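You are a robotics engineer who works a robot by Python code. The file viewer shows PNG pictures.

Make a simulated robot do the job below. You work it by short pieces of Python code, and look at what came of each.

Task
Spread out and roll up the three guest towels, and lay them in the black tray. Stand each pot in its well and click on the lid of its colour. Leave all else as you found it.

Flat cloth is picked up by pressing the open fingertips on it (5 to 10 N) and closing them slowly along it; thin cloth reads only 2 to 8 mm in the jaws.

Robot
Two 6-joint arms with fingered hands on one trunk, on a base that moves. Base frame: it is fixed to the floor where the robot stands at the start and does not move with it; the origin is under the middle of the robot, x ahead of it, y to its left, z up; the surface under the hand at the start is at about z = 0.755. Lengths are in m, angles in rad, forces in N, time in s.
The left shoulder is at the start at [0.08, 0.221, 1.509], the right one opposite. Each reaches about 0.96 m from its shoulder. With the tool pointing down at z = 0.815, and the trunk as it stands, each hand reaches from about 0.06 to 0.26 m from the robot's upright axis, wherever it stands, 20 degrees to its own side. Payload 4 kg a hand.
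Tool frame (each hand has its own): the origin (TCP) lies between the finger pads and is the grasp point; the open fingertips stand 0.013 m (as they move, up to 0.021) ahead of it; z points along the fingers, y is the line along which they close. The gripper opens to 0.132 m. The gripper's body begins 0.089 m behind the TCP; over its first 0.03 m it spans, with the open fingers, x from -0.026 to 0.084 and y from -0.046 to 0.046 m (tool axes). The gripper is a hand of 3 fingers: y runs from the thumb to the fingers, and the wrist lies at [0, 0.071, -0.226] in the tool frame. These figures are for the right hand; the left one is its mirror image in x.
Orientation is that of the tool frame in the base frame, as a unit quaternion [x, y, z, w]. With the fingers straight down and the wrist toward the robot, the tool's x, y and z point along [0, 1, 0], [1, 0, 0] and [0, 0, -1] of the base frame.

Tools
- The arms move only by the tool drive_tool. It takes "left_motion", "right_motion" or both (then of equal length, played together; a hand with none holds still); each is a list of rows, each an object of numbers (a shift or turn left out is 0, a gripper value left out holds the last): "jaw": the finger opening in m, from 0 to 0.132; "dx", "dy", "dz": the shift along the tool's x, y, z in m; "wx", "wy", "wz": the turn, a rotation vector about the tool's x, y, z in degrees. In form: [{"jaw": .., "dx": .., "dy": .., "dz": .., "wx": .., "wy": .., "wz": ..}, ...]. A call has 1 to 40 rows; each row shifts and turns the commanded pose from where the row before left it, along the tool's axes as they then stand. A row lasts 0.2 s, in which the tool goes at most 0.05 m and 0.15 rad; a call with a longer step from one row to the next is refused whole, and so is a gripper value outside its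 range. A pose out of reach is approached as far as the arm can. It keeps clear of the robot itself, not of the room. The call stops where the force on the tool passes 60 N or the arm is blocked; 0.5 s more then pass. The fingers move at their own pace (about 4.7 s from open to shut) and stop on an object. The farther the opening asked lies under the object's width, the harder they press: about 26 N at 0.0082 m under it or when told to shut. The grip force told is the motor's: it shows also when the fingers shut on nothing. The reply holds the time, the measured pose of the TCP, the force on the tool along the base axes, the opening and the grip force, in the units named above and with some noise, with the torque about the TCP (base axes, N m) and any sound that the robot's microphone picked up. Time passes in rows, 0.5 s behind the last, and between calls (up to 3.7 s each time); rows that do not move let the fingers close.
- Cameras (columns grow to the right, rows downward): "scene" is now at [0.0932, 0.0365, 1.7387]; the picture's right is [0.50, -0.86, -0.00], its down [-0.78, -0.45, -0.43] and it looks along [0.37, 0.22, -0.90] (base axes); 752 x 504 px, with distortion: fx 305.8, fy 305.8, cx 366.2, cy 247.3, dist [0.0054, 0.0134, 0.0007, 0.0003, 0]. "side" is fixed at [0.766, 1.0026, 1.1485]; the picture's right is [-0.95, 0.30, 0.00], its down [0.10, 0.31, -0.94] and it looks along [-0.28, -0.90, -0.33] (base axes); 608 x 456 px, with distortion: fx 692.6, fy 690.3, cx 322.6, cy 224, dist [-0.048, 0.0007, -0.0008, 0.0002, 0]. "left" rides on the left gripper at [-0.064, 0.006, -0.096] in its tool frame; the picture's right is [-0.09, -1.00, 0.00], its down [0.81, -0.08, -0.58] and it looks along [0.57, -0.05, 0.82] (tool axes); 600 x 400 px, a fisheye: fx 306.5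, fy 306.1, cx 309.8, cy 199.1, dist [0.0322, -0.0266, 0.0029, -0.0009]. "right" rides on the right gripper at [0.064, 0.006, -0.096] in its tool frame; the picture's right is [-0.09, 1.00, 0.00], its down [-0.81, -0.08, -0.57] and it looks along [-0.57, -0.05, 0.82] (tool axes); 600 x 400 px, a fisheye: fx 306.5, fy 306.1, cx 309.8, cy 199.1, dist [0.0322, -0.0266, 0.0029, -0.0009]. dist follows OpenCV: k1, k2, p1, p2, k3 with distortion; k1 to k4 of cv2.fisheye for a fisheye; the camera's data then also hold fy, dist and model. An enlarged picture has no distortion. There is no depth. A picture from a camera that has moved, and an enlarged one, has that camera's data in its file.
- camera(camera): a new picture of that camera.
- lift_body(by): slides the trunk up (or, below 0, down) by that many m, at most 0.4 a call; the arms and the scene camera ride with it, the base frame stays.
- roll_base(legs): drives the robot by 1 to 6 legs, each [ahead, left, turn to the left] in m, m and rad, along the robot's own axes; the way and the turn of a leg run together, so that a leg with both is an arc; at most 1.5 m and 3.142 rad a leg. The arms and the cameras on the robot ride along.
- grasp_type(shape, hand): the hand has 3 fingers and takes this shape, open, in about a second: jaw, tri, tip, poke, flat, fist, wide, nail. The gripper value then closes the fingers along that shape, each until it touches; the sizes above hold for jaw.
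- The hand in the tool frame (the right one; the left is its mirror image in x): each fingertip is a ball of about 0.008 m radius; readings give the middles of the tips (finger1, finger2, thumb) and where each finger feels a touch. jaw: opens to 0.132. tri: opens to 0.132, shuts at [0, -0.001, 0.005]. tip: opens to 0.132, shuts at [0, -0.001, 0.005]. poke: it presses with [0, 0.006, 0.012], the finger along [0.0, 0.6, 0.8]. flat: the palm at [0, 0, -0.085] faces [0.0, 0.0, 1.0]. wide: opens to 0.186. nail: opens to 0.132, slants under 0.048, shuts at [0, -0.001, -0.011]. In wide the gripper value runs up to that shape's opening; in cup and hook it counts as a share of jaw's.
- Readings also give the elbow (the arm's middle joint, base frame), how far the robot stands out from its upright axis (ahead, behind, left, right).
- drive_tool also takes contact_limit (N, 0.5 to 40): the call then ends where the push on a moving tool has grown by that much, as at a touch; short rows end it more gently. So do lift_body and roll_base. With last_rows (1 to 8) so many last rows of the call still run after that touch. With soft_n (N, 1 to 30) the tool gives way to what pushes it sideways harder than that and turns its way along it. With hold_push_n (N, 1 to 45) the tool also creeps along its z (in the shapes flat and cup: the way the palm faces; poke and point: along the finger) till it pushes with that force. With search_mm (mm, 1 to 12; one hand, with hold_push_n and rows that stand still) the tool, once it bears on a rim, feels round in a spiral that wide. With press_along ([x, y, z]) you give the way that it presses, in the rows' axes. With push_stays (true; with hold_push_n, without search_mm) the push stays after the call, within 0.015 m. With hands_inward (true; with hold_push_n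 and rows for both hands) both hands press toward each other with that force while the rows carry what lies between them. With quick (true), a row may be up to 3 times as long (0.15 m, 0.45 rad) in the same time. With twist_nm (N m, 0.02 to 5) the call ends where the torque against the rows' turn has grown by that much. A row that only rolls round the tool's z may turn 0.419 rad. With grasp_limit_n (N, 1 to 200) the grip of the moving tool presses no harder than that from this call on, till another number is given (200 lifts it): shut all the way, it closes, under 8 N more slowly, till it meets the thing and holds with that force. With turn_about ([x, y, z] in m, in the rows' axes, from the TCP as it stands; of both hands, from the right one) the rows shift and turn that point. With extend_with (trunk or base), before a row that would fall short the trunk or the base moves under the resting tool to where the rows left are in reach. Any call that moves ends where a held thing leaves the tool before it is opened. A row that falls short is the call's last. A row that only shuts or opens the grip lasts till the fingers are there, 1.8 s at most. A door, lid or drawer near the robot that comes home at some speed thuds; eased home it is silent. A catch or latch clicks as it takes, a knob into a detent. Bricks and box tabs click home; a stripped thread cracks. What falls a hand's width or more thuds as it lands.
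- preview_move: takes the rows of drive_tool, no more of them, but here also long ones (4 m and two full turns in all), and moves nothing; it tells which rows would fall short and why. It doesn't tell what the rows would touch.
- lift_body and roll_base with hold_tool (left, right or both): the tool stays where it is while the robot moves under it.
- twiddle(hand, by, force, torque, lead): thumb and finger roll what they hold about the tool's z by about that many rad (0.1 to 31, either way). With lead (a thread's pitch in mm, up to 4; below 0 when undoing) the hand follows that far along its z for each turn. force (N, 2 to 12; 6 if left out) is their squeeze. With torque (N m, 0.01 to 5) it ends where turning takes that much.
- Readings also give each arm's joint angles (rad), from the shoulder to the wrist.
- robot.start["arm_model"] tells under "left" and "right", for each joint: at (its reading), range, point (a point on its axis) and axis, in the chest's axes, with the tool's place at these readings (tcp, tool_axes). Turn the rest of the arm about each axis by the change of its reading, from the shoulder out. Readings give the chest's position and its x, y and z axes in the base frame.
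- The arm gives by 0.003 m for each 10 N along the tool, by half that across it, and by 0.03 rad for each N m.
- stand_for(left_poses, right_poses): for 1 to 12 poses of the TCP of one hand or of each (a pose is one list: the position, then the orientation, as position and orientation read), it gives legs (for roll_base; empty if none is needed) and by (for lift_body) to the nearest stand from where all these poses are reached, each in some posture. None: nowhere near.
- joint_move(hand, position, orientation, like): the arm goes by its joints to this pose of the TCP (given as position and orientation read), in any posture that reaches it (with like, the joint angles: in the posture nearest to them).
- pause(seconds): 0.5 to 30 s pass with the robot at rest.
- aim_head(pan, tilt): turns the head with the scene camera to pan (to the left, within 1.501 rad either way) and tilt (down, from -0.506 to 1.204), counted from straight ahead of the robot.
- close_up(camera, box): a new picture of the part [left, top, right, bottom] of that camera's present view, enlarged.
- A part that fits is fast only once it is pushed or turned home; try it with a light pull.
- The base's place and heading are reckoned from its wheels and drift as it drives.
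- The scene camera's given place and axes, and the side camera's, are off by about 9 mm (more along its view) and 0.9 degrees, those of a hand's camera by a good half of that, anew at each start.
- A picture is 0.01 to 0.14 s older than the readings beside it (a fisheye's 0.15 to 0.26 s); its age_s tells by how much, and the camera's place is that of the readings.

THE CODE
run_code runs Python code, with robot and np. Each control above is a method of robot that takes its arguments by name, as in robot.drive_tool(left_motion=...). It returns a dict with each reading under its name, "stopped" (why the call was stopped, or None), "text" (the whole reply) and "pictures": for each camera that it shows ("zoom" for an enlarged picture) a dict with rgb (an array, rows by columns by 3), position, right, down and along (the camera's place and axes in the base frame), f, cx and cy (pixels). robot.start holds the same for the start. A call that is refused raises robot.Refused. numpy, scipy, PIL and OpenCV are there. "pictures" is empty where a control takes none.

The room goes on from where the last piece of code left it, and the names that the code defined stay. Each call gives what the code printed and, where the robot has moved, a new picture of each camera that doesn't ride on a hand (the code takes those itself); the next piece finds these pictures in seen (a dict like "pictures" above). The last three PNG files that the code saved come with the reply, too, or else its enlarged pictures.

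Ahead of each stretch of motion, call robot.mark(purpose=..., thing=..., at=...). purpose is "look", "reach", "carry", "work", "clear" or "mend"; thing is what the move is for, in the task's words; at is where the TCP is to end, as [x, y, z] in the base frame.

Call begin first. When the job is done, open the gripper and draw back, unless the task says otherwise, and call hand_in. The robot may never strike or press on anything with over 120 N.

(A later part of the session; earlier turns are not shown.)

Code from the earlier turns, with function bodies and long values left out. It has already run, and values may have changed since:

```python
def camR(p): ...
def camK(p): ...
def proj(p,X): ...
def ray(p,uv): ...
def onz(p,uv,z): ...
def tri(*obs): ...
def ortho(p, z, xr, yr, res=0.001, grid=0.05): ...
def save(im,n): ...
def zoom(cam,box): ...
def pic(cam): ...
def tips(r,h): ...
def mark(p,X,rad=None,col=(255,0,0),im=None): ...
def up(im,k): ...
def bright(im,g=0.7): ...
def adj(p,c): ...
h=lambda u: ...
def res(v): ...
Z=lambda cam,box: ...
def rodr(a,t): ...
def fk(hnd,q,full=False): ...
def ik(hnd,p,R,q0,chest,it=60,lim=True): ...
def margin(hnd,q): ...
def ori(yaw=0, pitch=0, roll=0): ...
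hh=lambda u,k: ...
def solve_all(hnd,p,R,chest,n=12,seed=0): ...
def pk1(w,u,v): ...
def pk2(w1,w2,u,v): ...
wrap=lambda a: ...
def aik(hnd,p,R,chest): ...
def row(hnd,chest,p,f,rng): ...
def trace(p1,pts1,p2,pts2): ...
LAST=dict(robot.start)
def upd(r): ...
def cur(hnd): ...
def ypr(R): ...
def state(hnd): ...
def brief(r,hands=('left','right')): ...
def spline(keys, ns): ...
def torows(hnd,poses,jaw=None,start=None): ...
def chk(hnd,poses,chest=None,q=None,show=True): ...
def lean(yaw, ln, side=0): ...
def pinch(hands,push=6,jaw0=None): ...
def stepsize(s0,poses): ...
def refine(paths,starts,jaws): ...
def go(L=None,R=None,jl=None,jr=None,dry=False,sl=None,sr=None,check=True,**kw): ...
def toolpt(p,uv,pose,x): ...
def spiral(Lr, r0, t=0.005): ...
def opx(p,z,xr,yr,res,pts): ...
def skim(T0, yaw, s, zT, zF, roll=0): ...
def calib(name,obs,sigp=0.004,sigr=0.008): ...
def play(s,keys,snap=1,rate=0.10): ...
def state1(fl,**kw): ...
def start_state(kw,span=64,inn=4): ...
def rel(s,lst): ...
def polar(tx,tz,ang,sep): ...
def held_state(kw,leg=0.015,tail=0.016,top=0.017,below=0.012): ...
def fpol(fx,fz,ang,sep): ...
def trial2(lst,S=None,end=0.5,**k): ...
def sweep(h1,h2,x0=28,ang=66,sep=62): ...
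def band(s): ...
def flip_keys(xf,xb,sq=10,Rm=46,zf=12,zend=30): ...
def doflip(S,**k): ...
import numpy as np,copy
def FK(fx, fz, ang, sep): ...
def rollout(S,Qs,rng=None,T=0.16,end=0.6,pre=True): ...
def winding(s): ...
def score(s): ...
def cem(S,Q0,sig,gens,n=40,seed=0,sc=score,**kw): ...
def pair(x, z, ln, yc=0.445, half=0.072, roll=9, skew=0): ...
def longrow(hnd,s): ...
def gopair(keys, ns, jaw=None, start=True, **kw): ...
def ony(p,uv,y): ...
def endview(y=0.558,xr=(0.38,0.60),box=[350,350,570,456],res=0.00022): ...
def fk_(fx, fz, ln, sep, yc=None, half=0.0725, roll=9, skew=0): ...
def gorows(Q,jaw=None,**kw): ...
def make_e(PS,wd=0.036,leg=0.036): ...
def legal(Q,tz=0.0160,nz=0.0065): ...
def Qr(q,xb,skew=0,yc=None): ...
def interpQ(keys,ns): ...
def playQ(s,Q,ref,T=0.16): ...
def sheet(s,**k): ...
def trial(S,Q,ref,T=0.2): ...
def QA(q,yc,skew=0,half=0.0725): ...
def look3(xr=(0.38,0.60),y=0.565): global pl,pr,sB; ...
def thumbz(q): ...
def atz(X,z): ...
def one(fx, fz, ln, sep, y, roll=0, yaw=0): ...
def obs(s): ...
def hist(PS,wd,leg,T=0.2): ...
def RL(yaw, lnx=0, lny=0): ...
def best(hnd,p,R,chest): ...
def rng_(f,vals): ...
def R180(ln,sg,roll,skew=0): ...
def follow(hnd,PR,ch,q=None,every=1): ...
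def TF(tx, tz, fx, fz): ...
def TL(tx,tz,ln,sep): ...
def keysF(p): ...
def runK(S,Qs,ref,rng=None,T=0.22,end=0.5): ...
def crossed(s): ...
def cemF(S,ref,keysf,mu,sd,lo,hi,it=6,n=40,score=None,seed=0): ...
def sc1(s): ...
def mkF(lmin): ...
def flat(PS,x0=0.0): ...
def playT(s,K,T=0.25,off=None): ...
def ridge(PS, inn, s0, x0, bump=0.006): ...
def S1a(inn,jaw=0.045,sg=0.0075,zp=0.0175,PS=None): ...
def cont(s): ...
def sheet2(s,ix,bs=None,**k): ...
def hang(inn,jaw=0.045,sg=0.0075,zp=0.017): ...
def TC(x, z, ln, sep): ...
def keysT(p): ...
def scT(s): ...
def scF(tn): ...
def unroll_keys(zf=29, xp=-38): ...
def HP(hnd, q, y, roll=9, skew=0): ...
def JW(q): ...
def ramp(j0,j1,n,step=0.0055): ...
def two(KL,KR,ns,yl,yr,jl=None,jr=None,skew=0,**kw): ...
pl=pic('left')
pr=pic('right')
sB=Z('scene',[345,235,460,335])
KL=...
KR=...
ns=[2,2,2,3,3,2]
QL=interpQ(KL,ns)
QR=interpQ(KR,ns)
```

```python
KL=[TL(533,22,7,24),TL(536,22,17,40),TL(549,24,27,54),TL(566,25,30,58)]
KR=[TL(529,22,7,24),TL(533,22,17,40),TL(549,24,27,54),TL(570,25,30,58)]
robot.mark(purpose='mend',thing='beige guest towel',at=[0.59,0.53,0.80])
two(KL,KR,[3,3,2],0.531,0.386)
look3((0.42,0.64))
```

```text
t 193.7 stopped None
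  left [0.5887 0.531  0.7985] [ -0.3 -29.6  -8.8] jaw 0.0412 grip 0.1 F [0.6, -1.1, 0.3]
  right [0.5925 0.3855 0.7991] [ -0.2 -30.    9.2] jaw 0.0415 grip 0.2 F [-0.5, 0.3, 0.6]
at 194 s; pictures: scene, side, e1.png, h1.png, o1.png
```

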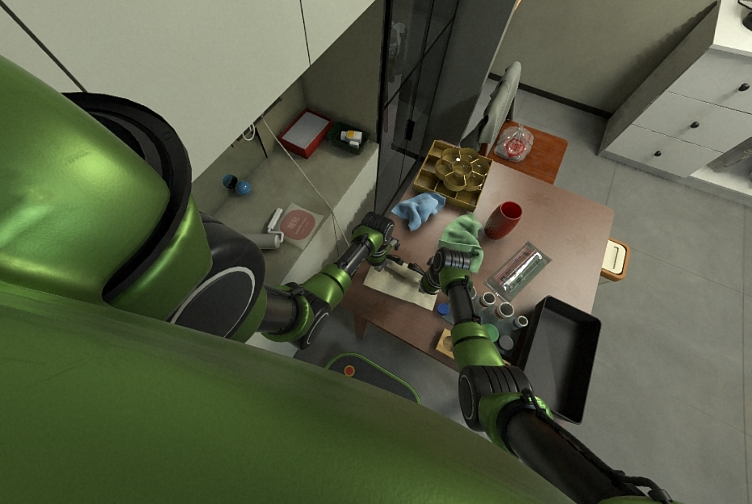

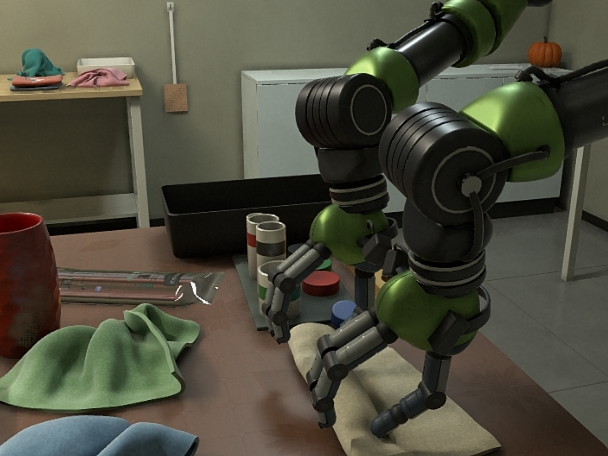

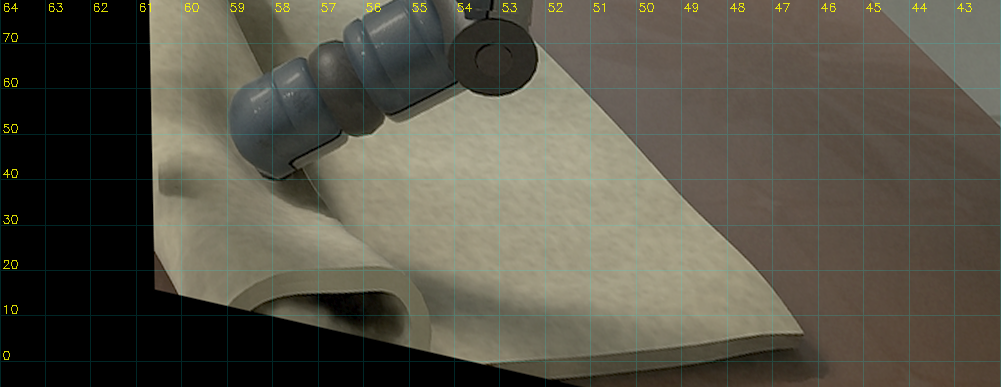

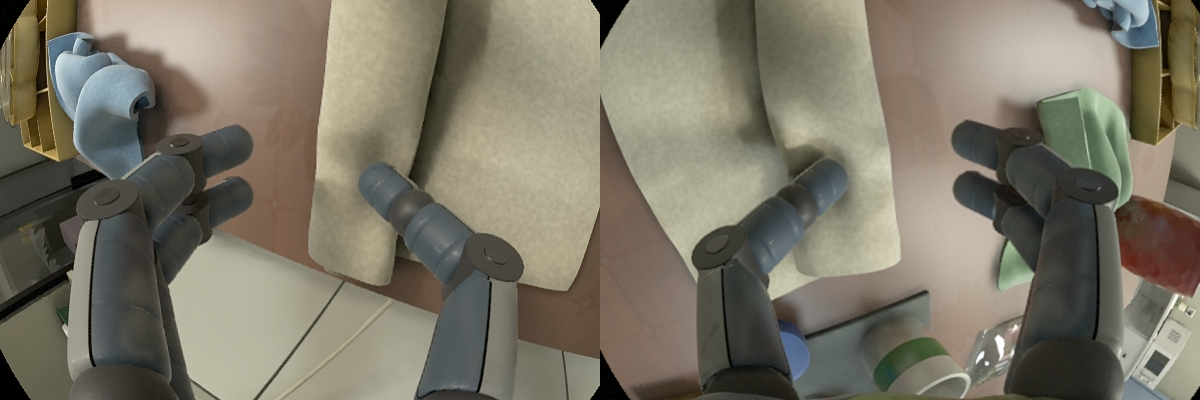

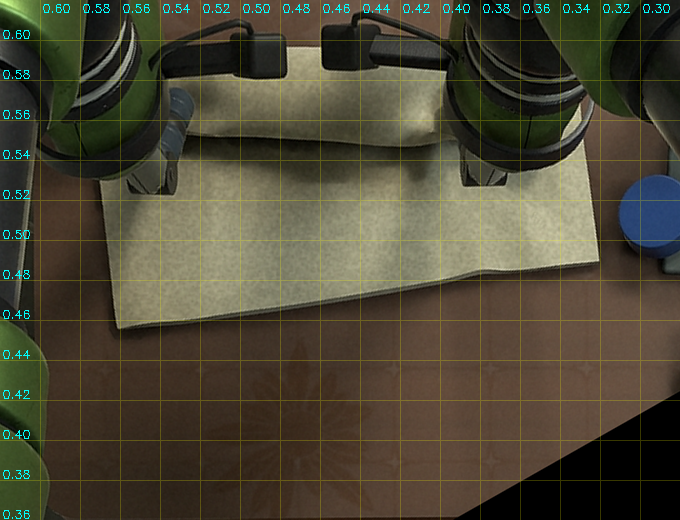

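```python
def EP(hnd,q,c,skew,half=0.0725,roll=9):
    # q=(finger s mm from the line through c, fz, lean, sep); the line is turned by skew
    a=np.radians(skew);n=np.array([np.cos(a),np.sin(a)]);t=np.array([-n[1],n[0]]);sg=1 if hnd=='left' else -1
    k=fk_(q[0]/1e3,q[1],q[2],q[3],0.0,0.0,roll,skew);p=pair(*k)[0 if sg>0 else 1]
    p[:2]=np.array(c)+sg*half*t+k[0]*n;return p
sB=Z('scene',[345,235,460,335]);save(ortho(sB,0.76,(0.42,0.56),(0.30,0.58),0.0003,0.02),'o1.png')
c=(0.4765,0.442);sk=7.8
KK=[TL(60,48,22,48),TL(15,36,9,40),TL(11,13.3,6,40),TL(11,13.3,3.5,59)]
ns=[3,3,2,4]
L=spline([state('left')]+[EP('left',q,c,s_) for q,s_ in zip(KK,(3,7,sk,sk))],ns);R=spline([state('right')]+[EP('right',q,c,s_) for q,s_ in zip(KK,(3,7,sk,sk))],ns)
j=[JW(q) for q in interpQ([TL(0,0,0,58)]+KK,ns)]
go(L,R,j,j,dry=True)
```

```text
left margin,row,joint (np.float64(0.2), 5, 4) max step 0.08 end q [-0.05  0.19  0.98  0.23 -1.78  0.1 ]
right margin,row,joint (np.float64(0.31), 5, 4) max step 0.13 end q [-0.45  0.54  0.41  0.3  -1.55  0.15]
12 rows; every row is in reach
left fingertips at the last pose, as now bent (base frame): [[0.537, 0.511, 0.774], [0.534, 0.534, 0.77], [0.477, 0.515, 0.769]]
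right fingertips at the last pose, as now bent (base frame): [[0.554, 0.392, 0.774], [0.557, 0.369, 0.77], [0.497, 0.372, 0.769]]
at 194 s; pictures: scene, side, o1.png
```

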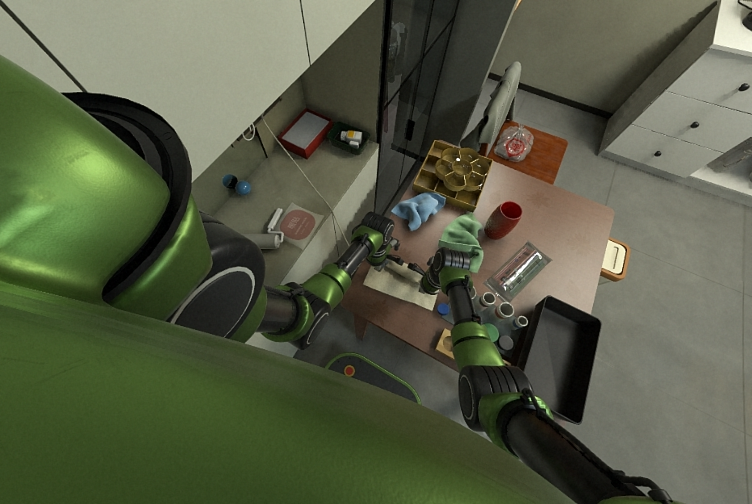

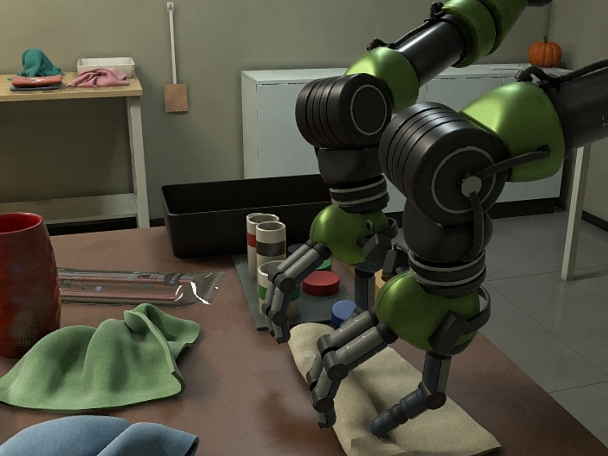

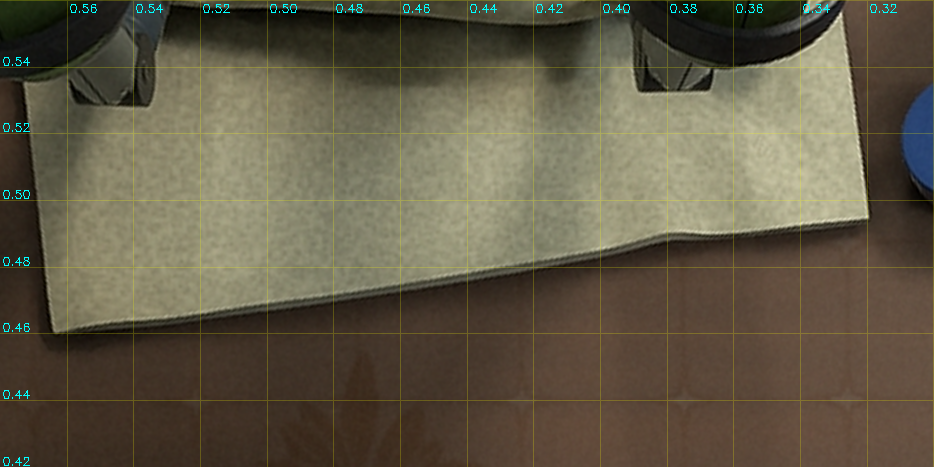

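```python
c=(0.4775,0.4415);sk=8.3
KK=[TL(60,48,22,48),TL(14,32,9,40)]
ns=[3,3]
L=spline([state('left')]+[EP('left',q,c,s_) for q,s_ in zip(KK,(3,sk))],ns);R=spline([state('right')]+[EP('right',q,c,s_) for q,s_ in zip(KK,(3,sk))],ns)
j=[JW(q) for q in interpQ([TL(0,0,0,58)]+KK,ns)]
robot.mark(purpose='reach',thing='beige guest towel',at=[float(v) for v in L[-1][:3]])
go(L,R,j,j)
print(tips(LAST,'left'),tips(LAST,'right'))
pl=pic('left');pr=pic('right');save(np.hstack([bright(pl['rgb']),bright(pr['rgb'])]),'h1.png')
sB=Z('scene',[345,235,460,335]);save(ortho(sB,0.76,(0.42,0.64),(0.30,0.60),0.0004,0.02),'o1.png')
```

```text
t 195.8 stopped None
  left [0.4999 0.5183 0.7955] [ 8.4 -9.4 -9.2] jaw 0.0226 grip 0.0 F [0.8, -0.4, 0.2]
  right [0.521  0.3745 0.7948] [ 8.2 -9.   8.9] jaw 0.0236 grip 0.0 F [0.5, 0.3, 0.7]
[[0.5211 0.509  0.7947]
 [0.5181 0.5329 0.792 ]
 [0.48   0.5152 0.7881]] [[0.5384 0.3905 0.7946]
 [0.5434 0.3669 0.7915]
 [0.5021 0.3722 0.7876]]
at 196 s; pictures: scene, side, h1.png, o1.png
```

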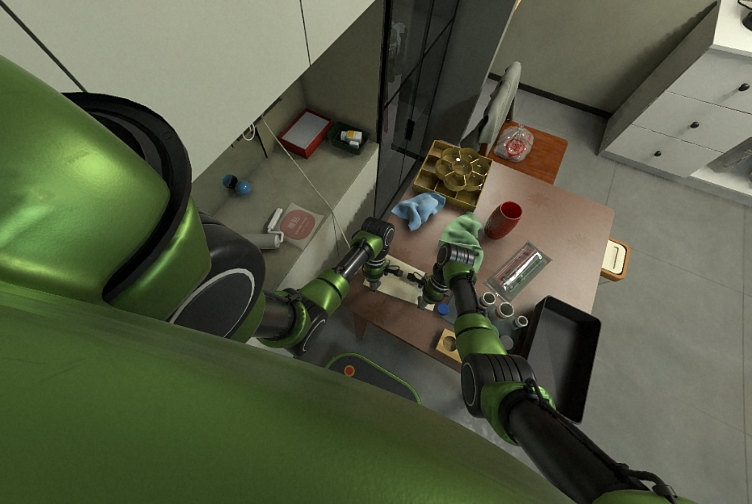

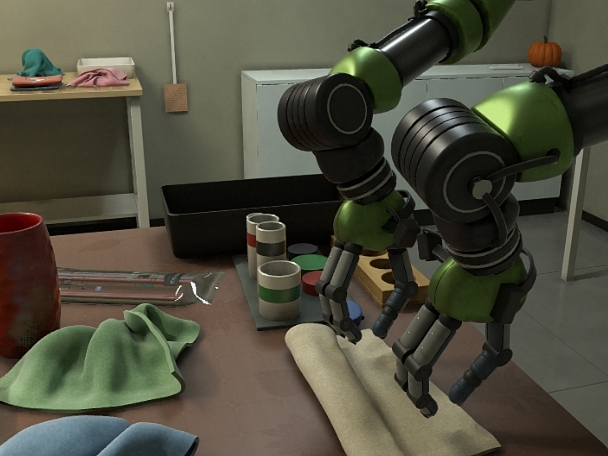

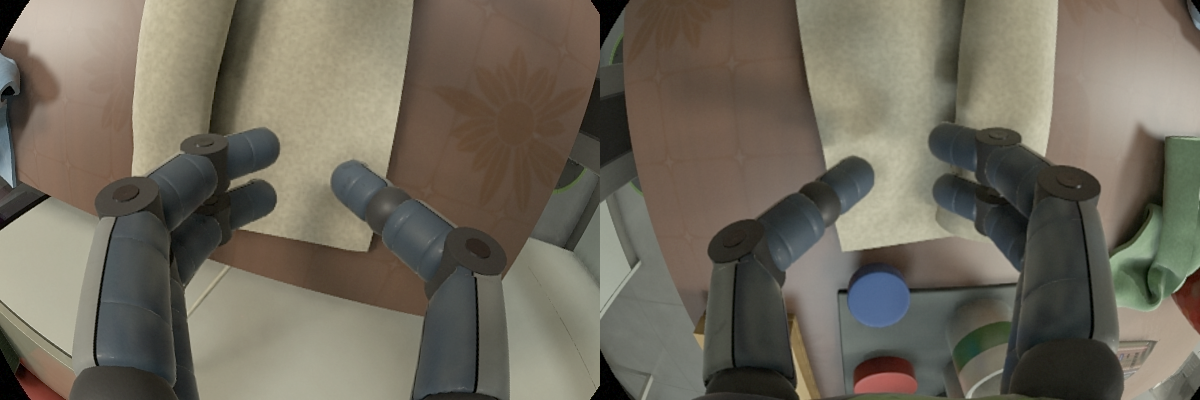

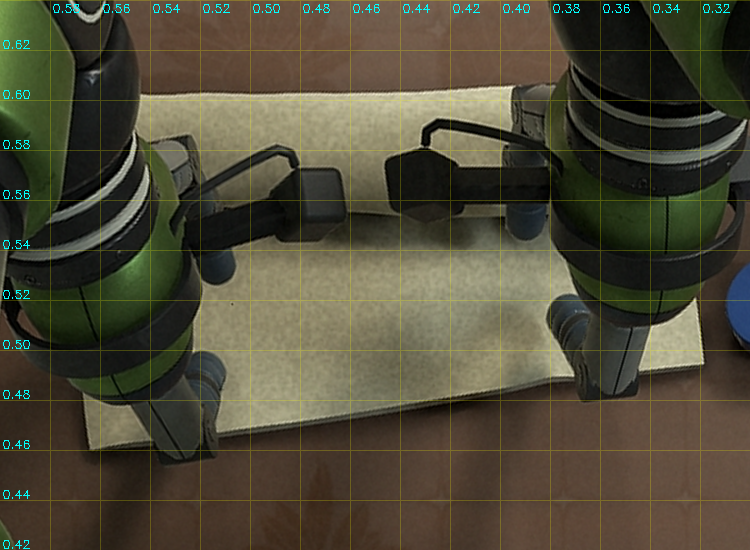

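```python
KK=[TL(11,13.3,6.5,40),TL(11,13.3,4,59),TL(11,13.3,2.5,59)]
ns=[3,4,1]
L=spline([state('left')]+[EP('left',q,c,sk) for q in KK],ns);R=spline([state('right')]+[EP('right',q,c,sk) for q in KK],ns)
j=[JW(q) for q in interpQ([TL(0,0,0,40)]+KK,ns)]
robot.mark(purpose='reach',thing='beige guest towel',at=[float(v) for v in L[-1][:3]])
go(L,R,j,j)
print(tips(LAST,'left'),tips(LAST,'right'))
pl=pic('left');pr=pic('right');save(np.hstack([bright(pl['rgb']),bright(pr['rgb'])]),'h1.png')
```

```text
t 198.3 stopped None
  left [0.5069 0.5189 0.7746] [ 8.3 -2.6 -9. ] jaw 0.0341 grip 0.0 F [0.8, -1.0, -0.1]
  right [0.5279 0.3762 0.774 ] [ 8.2 -2.8  9. ] jaw 0.0372 grip 2.7 F [0.2, 0.1, 0.5]
[[0.5298 0.5095 0.7734]
 [0.5269 0.5333 0.7698]
 [0.4836 0.5152 0.7708]] [[0.5497 0.3927 0.7731]
 [0.5559 0.3683 0.7698]
 [0.5051 0.373  0.7712]]
at 199 s; pictures: scene, side, h1.png
```

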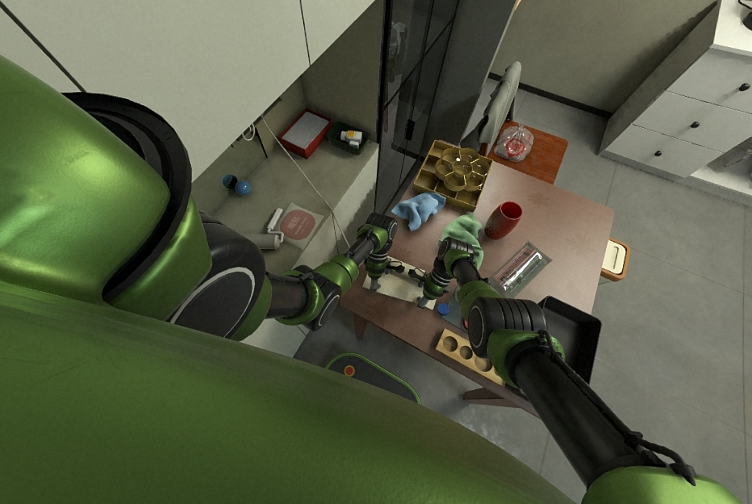

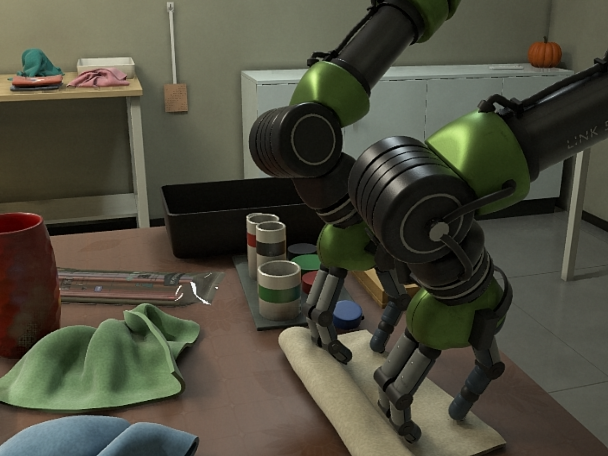

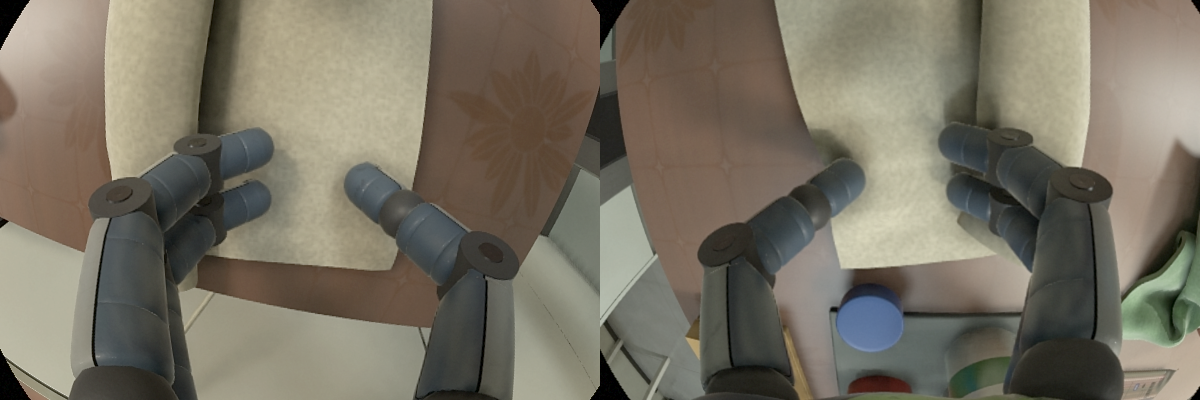

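```python
sB=Z('scene',[345,235,460,335]);save(ortho(sB,0.76,(0.42,0.64),(0.30,0.60),0.0004,0.02),'o1.png')
r=robot.camera(camera='left');print({k:r[k] for k in r if 'grip' in k or 'fingertips' in k or k=='t'});print(LAST['text'][:1200])
```

```text
{}
t: 198.3
left_position: [0.5069, 0.5189, 0.7746]
left_orientation: [0.653, 0.753, -0.034, 0.074]
left_ft_force: [0.8, -1.0, -0.1]
left_torque: [0.15, 0.13, -0.05]
left_grip_width: 0.0341
left_finger_force: 0.0
left_shape: jaw
left_fingertips: [[-0.0121, 0.0212, 0.0041], [0.0121, 0.0216, 0.0039], [0.0001, -0.0237, 0.0027]]
left_joint angles: [-0.038, 0.183, 0.0, 0.991, 0.243, -1.798, 0.108]
left_elbow: [0.259, 0.576, 1.169]
right_position: [0.5279, 0.3762, 0.774]
right_orientation: [0.651, 0.755, 0.07, -0.043]
right_ft_force: [0.2, 0.1, 0.5]
right_torque: [-0.01, 0.03, 0.02]
right_grip_width: 0.0372
right_finger_force: 2.7
right_shape: jaw
right_fingertips: [[0.0127, 0.0239, 0.0041], [-0.0125, 0.0263, 0.0036], [-0.0002, -0.0231, 0.0016]]
right_joint angles: [-0.454, 0.578, 0.0, 0.349, 0.298, -1.529, 0.136]
right_elbow: [0.364, 0.241, 1.237]
left joints allow a turn about the tool's z of: [3.142, -2.793]
right joints allow a turn about the tool's z of: [2.618, -0.524]
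trunk travel left (down, up): [-0.783, 0.057]
robot x, y, heading: [0.0703, 0.36, -0.009]
stands out: [0.58, 0.29, 0.3, 0.32]
chest position: [0.0751, 0.3611, 1.5303]
chest axes: [[1.0, -0.0069, -0.0024], [0.0069, 1.0,
at 199 s; pictures: o1.png
```

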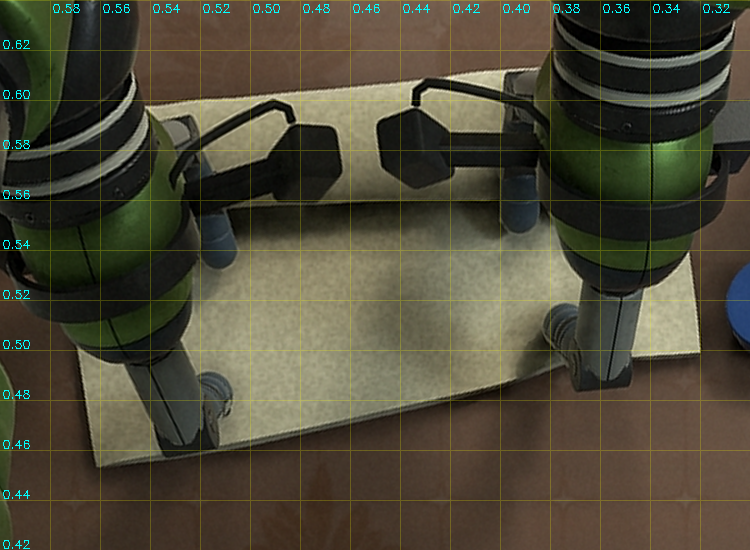

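```python
sl=state('left');sr=state('right')
L=[sl+[-0.0015,0,0.002,1,0,0],sl+[-0.004,0,0.002,2,0,0],sl+[-0.005,0,0.002,3,0,0],sl+[-0.005,0,0.0,3,0,0]]
R=[sr+[0.001,0,-0.0003,1,-2,0],sr+[0.003,0,-0.0003,2,-2,0],sr+[0.004,0,-0.0003,3,-2,0],sr+[0.004,0,-0.0003,3,-1,0]]
robot.mark(purpose='reach',thing='beige guest towel',at=[float(v) for v in L[-1][:3]])
go(L,R,[0.0455]*4,[0.05]*4)
print(tips(LAST,'left'),tips(LAST,'right'))
sB=Z('scene',[345,235,460,335]);save(ortho(sB,0.76,(0.42,0.64),(0.30,0.60),0.0004,0.02),'o1.png')
```

```text
t 200.0 stopped None
  left [0.5021 0.5186 0.7746] [11.5 -2.4 -9. ] jaw 0.045 grip 0.1 F [1.2, -0.6, 0.2]
  right [0.5319 0.376  0.7747] [11.2 -3.6  9. ] jaw 0.0521 grip 0.0 F [0.8, 0.6, 0.7]
[[0.5347 0.5122 0.7733]
 [0.53   0.5361 0.7697]
 [0.4725 0.5116 0.7695]] [[0.5622 0.3947 0.7743]
 [0.5664 0.3719 0.77  ]
 [0.4967 0.3697 0.7676]]
at 200 s; pictures: scene, side, o1.png
```

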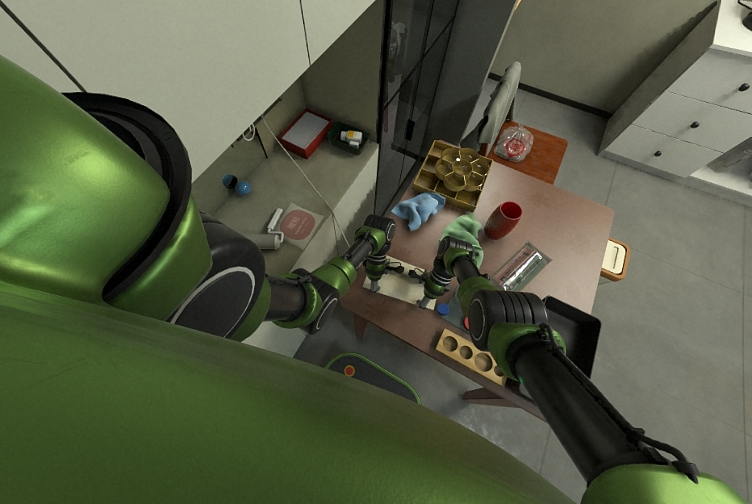

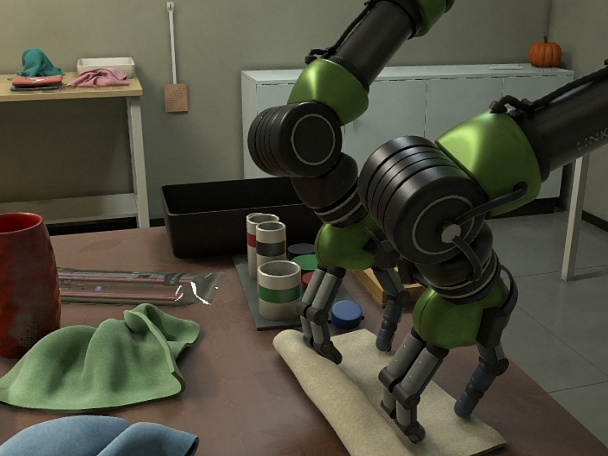

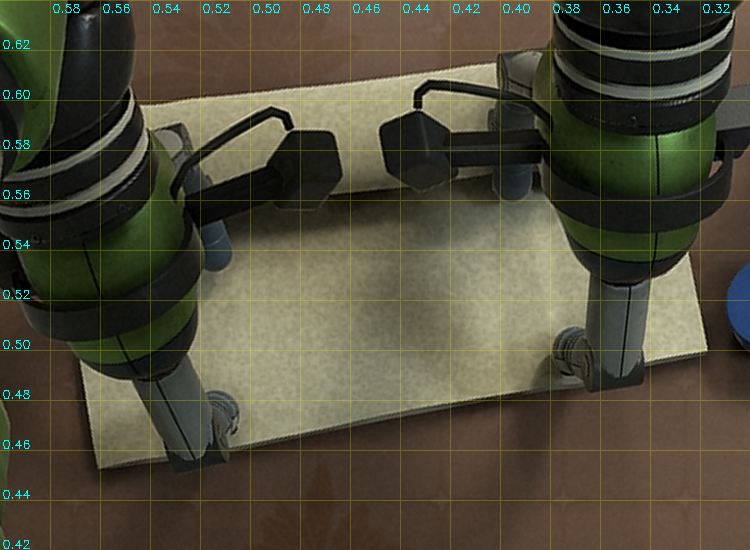

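```python
def slowpinch(j0,push=3,step=0.0045,lim=14,hands=None):
    n=int(np.ceil(max(j0.values())/step))
    a={h+'_motion':[{'dz':0.0}]*2+[{'jaw':float(max(0,j*(1-(i+1)/n))),'dz':0.0} for i in range(n)]+[{'dz':0.0}] for h,j in j0.items()}
    r=upd(robot.drive_tool(**a,hold_push_n=push,grasp_limit_n=lim));brief(r,list(j0));return r
robot.mark(purpose='reach',thing='beige guest towel',at=[float(v) for v in state('left')[:3]])
slowpinch({'left':0.045,'right':0.05})
print(tips(LAST,'left'),tips(LAST,'right'))
look3((0.42,0.64))
```

```text
t 205.5 stopped None
  left [0.5024 0.5183 0.7725] [11.5 -2.5 -9.1] jaw 0.0264 grip 0.4 F [0.5, 0.1, 2.9]
  right [0.5315 0.3758 0.774 ] [11.2 -3.7  9. ] jaw 0.031 grip 0.5 F [0.7, 0.2, 0.8]
[[0.525  0.51   0.7709]
 [0.5208 0.5335 0.767 ]
 [0.4826 0.5141 0.7683]] [[0.5502 0.3918 0.772 ]
 [0.5568 0.3699 0.7687]
 [0.5083 0.3714 0.7686]]
at 206 s; pictures: scene, side, e1.png, h1.png, o1.png
```

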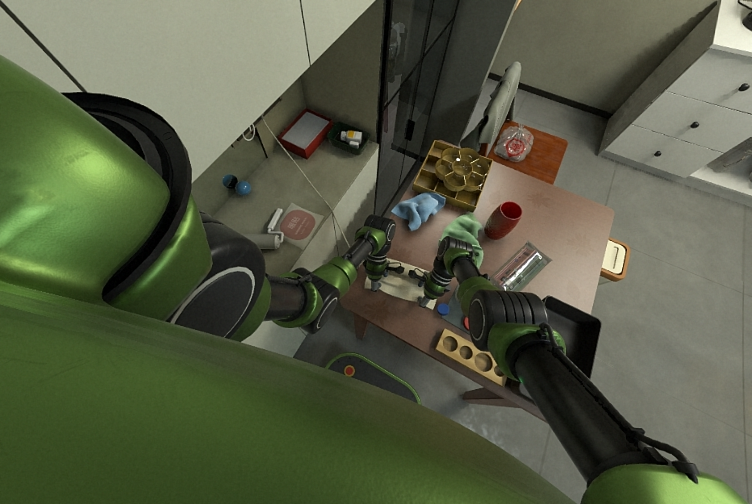

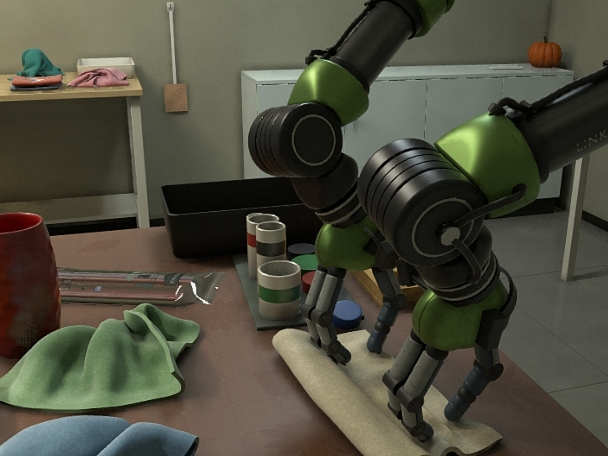

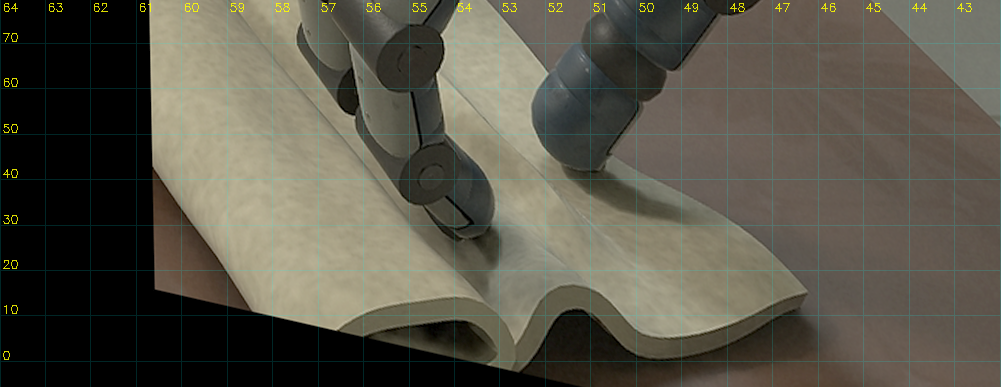

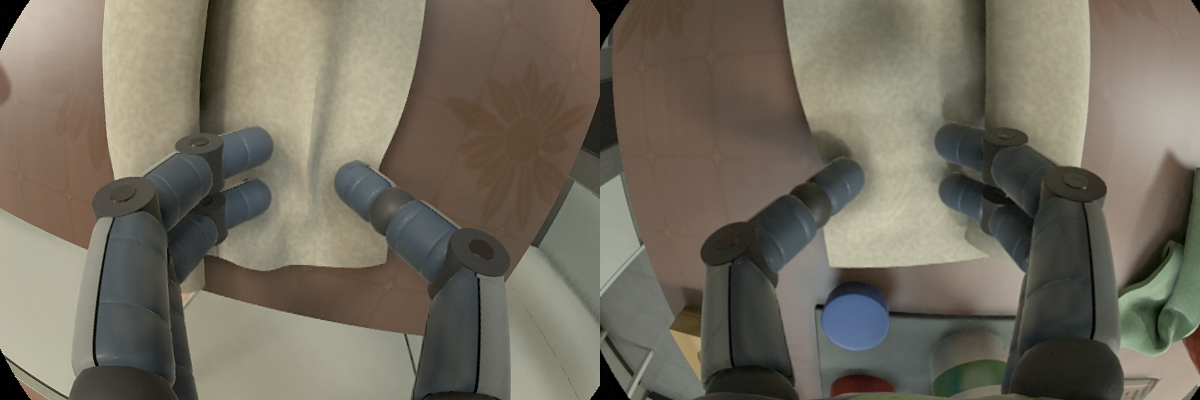

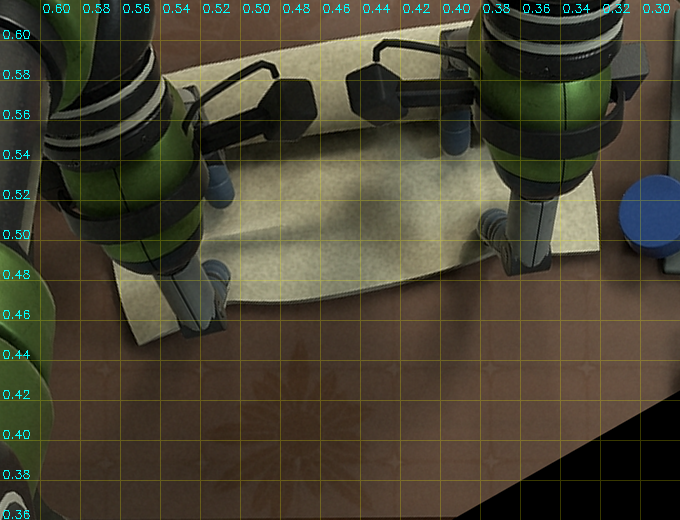

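```python
t=LAST['text'];print(t[t.find('chest position'):]);print(t[:300]);print(LAST['right_joint angles'],LAST['left_joint angles'])
p=zoom('right',[150,80,450,300]);save(bright(p['rgb']),'h1.png')
p=Z('side',[270,300,440,420]);save(up(bright(p['rgb']),1.3),'e1.png')
```

```text
chest position: [0.075, 0.3612, 1.5308]
chest axes: [[1.0, -0.0069, -0.0023], [0.0069, 1.0, -0.0006], [0.0023, 0.0006, 1.0]]
head pan, tilt: [0.527, 1.121]
t: 205.5
left_position: [0.5024, 0.5183, 0.7725]
left_orientation: [0.632, 0.771, -0.033, 0.075]
left_ft_force: [0.5, 0.1, 2.9]
left_mean force: [1.02, 0.06, 2.73]
left_torque: [0.11, 0.02, -0.04]
left_grip_width: 0.0264
left_finger_force: 0.4
left_shape: jaw
left_fingertips: [[-0.0121, 0.0204, 0.00
[-0.456, 0.614, 0.0, 0.278, 0.269, -1.492, 0.087] [-0.033, 0.168, 0.0, 1.004, 0.271, -1.784, 0.154]
at 206 s; pictures: h1.png, e1.png
```

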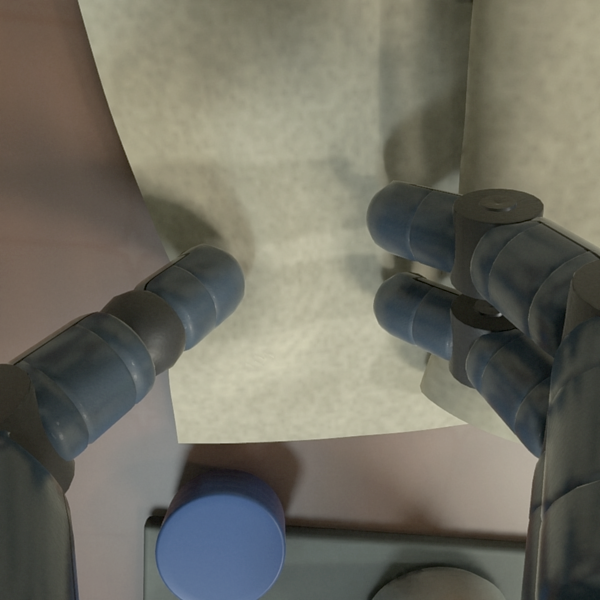

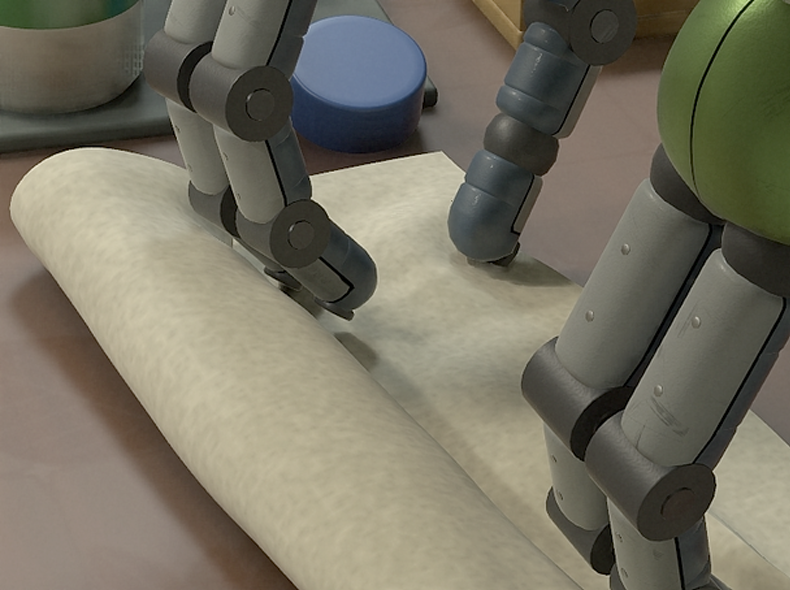

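```python
sr=state('right')
R=[sr+[-0.0025*i,-0.0005*i,0.0002*i-0.0005,-0.5*i,-0.4*i,0] for i in range(1,6)]+[sr+[-0.0125,-0.0025,-0.0012,-2.5,1,0]]
j=[0.033,0.037,0.042,0.046,0.046,0.046]
robot.mark(purpose='mend',thing='beige guest towel',at=[float(v) for v in R[-1][:3]])
go(None,R,None,j)
print(tips(LAST,'right'),LAST['right_joint angles'])
sB=Z('scene',[345,235,460,335]);save(ortho(sB,0.76,(0.42,0.64),(0.30,0.60),0.0004,0.02),'o1.png')
p=Z('side',[270,300,440,420]);save(up(bright(p['rgb']),1.3),'e1.png')
```

```text
t 207.3 stopped None
  right [0.5188 0.3737 0.7723] [ 8.7 -2.6  9. ] jaw 0.0387 grip 4.2 F [0.6, 0.4, 1.2]
[[0.5421 0.3901 0.7713]
 [0.5456 0.3662 0.7675]
 [0.4934 0.3706 0.7694]] [-0.456, 0.515, 0.0, 0.461, 0.298, -1.58, 0.147]
at 208 s; pictures: scene, side, o1.png, e1.png
```

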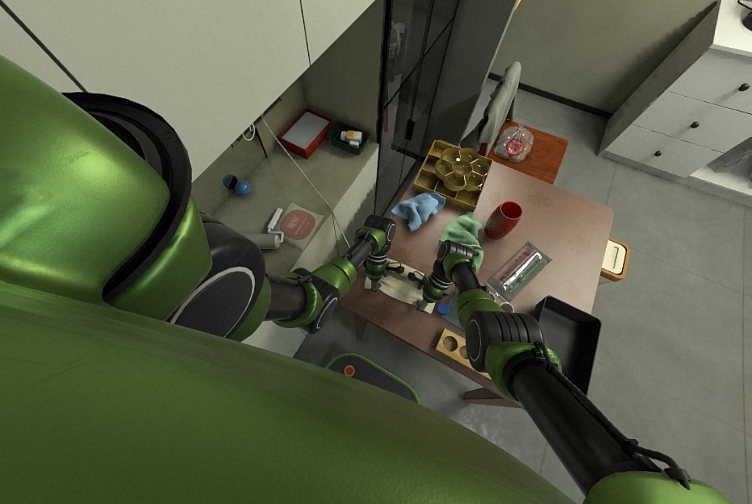

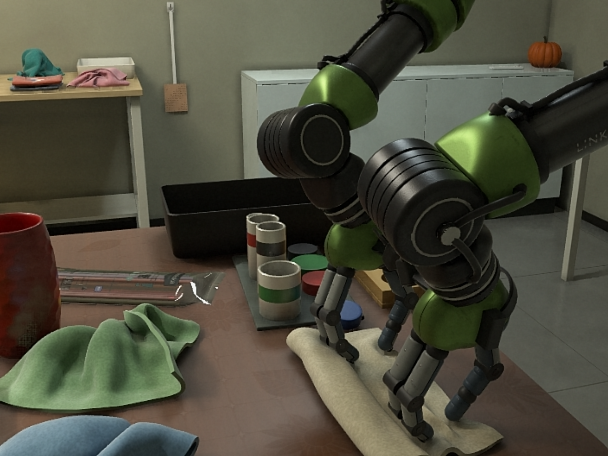

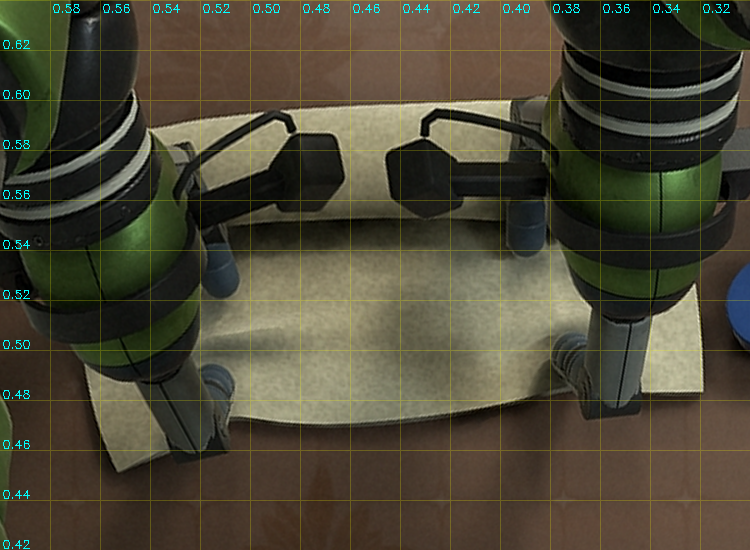

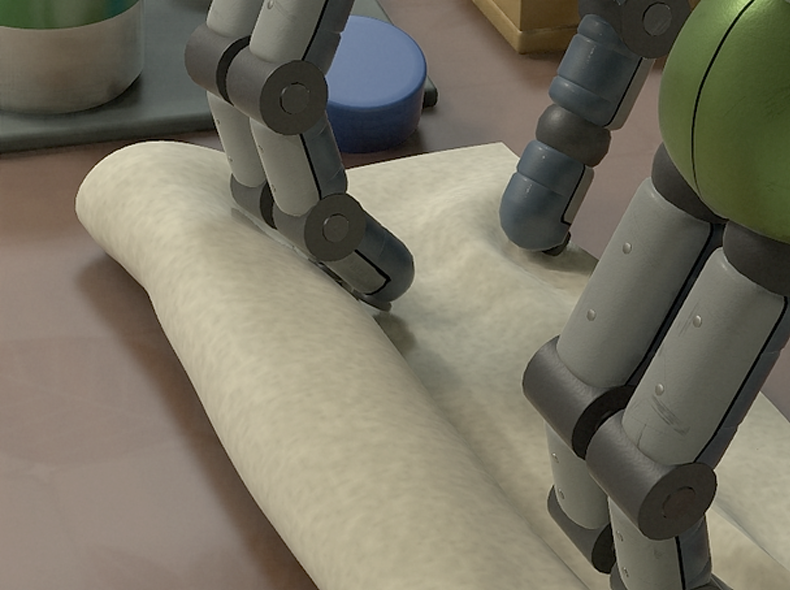

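```python
robot.mark(purpose='reach',thing='beige guest towel',at=[float(v) for v in state('right')[:3]])
slowpinch({'left':0.026,'right':0.039})
print(tips(LAST,'left'),tips(LAST,'right'))
look3((0.42,0.64))
```

```text
t 214.0 stopped None
  left [0.5025 0.518  0.7732] [11.5 -2.5 -9.1] jaw 0.0053 grip 14.4 F [1.5, -2.1, 3.6]
  right [0.5195 0.3739 0.7709] [ 8.7 -2.7  9. ] jaw 0.0099 grip 14.3 F [0.5, 0.9, 3.5]
[[0.5109 0.5069 0.773 ]
 [0.5094 0.5305 0.7678]
 [0.496  0.5161 0.7704]] [[0.526  0.3876 0.7708]
 [0.5292 0.364  0.7663]
 [0.5116 0.3727 0.7683]]
at 214 s; pictures: scene, side, e1.png, h1.png, o1.png
```

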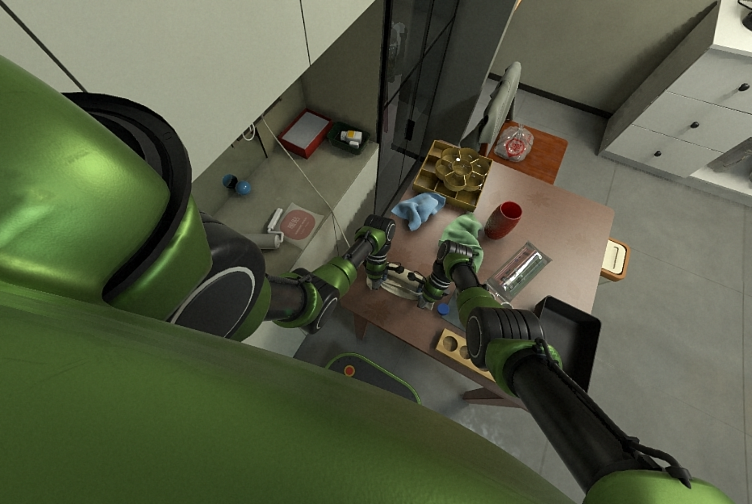

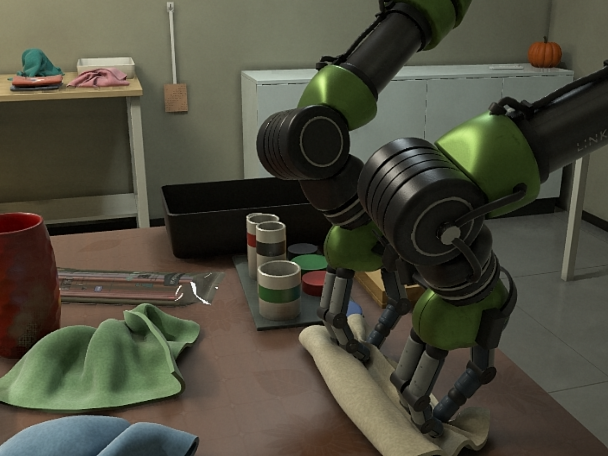

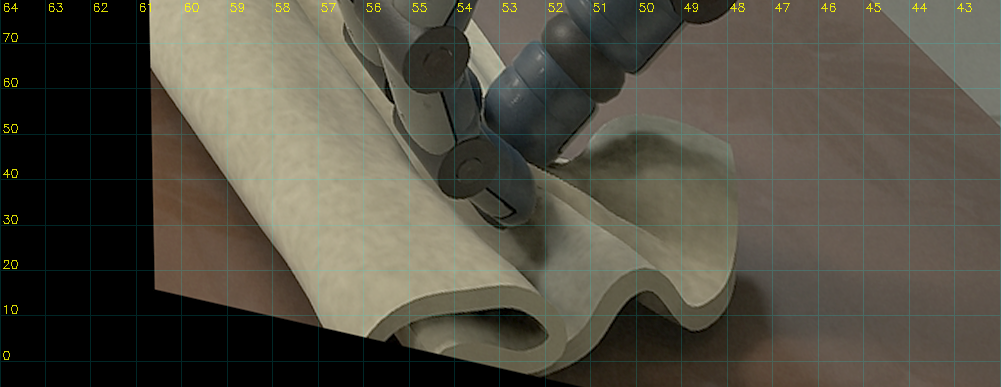

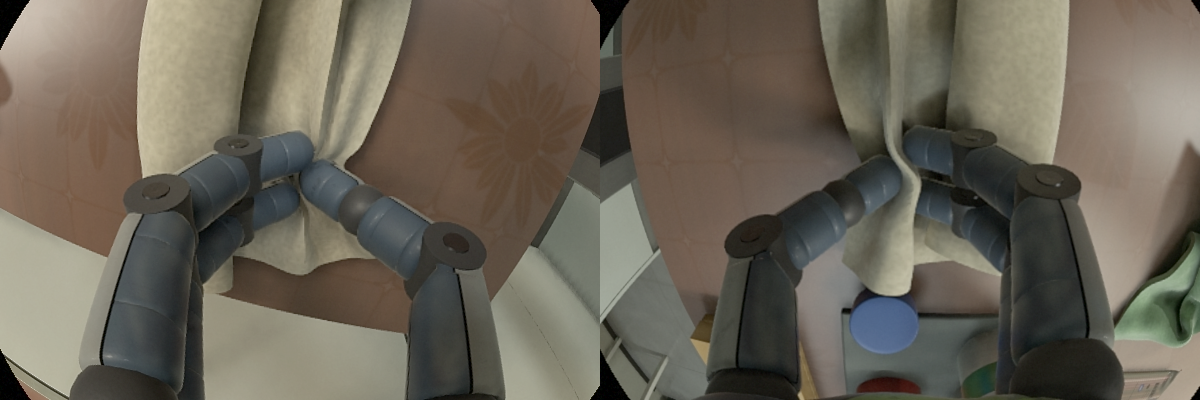

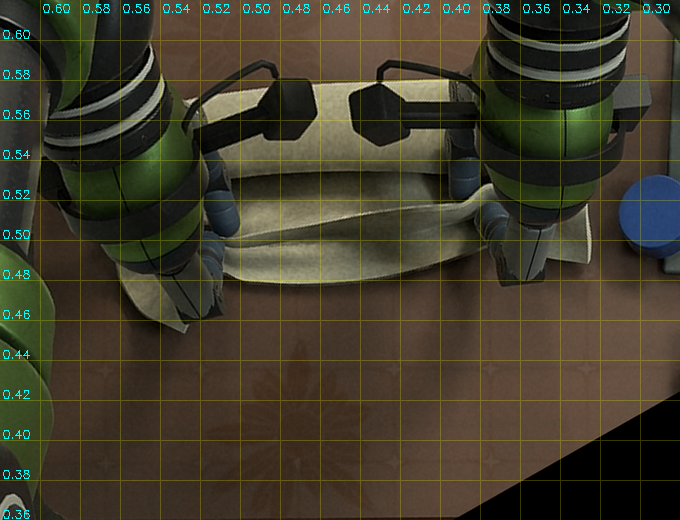

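```python
robot.mark(purpose='mend',thing='beige guest towel',at=[float(v) for v in state('left')[:3]])
r=upd(robot.drive_tool(left_motion=[{'jaw':0.022}]));brief(r,['left'])
print(tips(LAST,'left'))
p=zoom('left',[150,80,450,300]);save(bright(p['rgb']),'h1.png')
save(endview(0.565,(0.42,0.62)),'e1.png')
```

```text
t 216.2 stopped None
  left [0.5024 0.518  0.7736] [11.5 -2.5 -9.1] jaw 0.0226 grip 10.0 F [0.5, -0.1, 0.4]
[[0.5217 0.5082 0.772 ]
 [0.5195 0.5319 0.7682]
 [0.4864 0.5142 0.7699]]
at 217 s; pictures: scene, side, h1.png, e1.png
```

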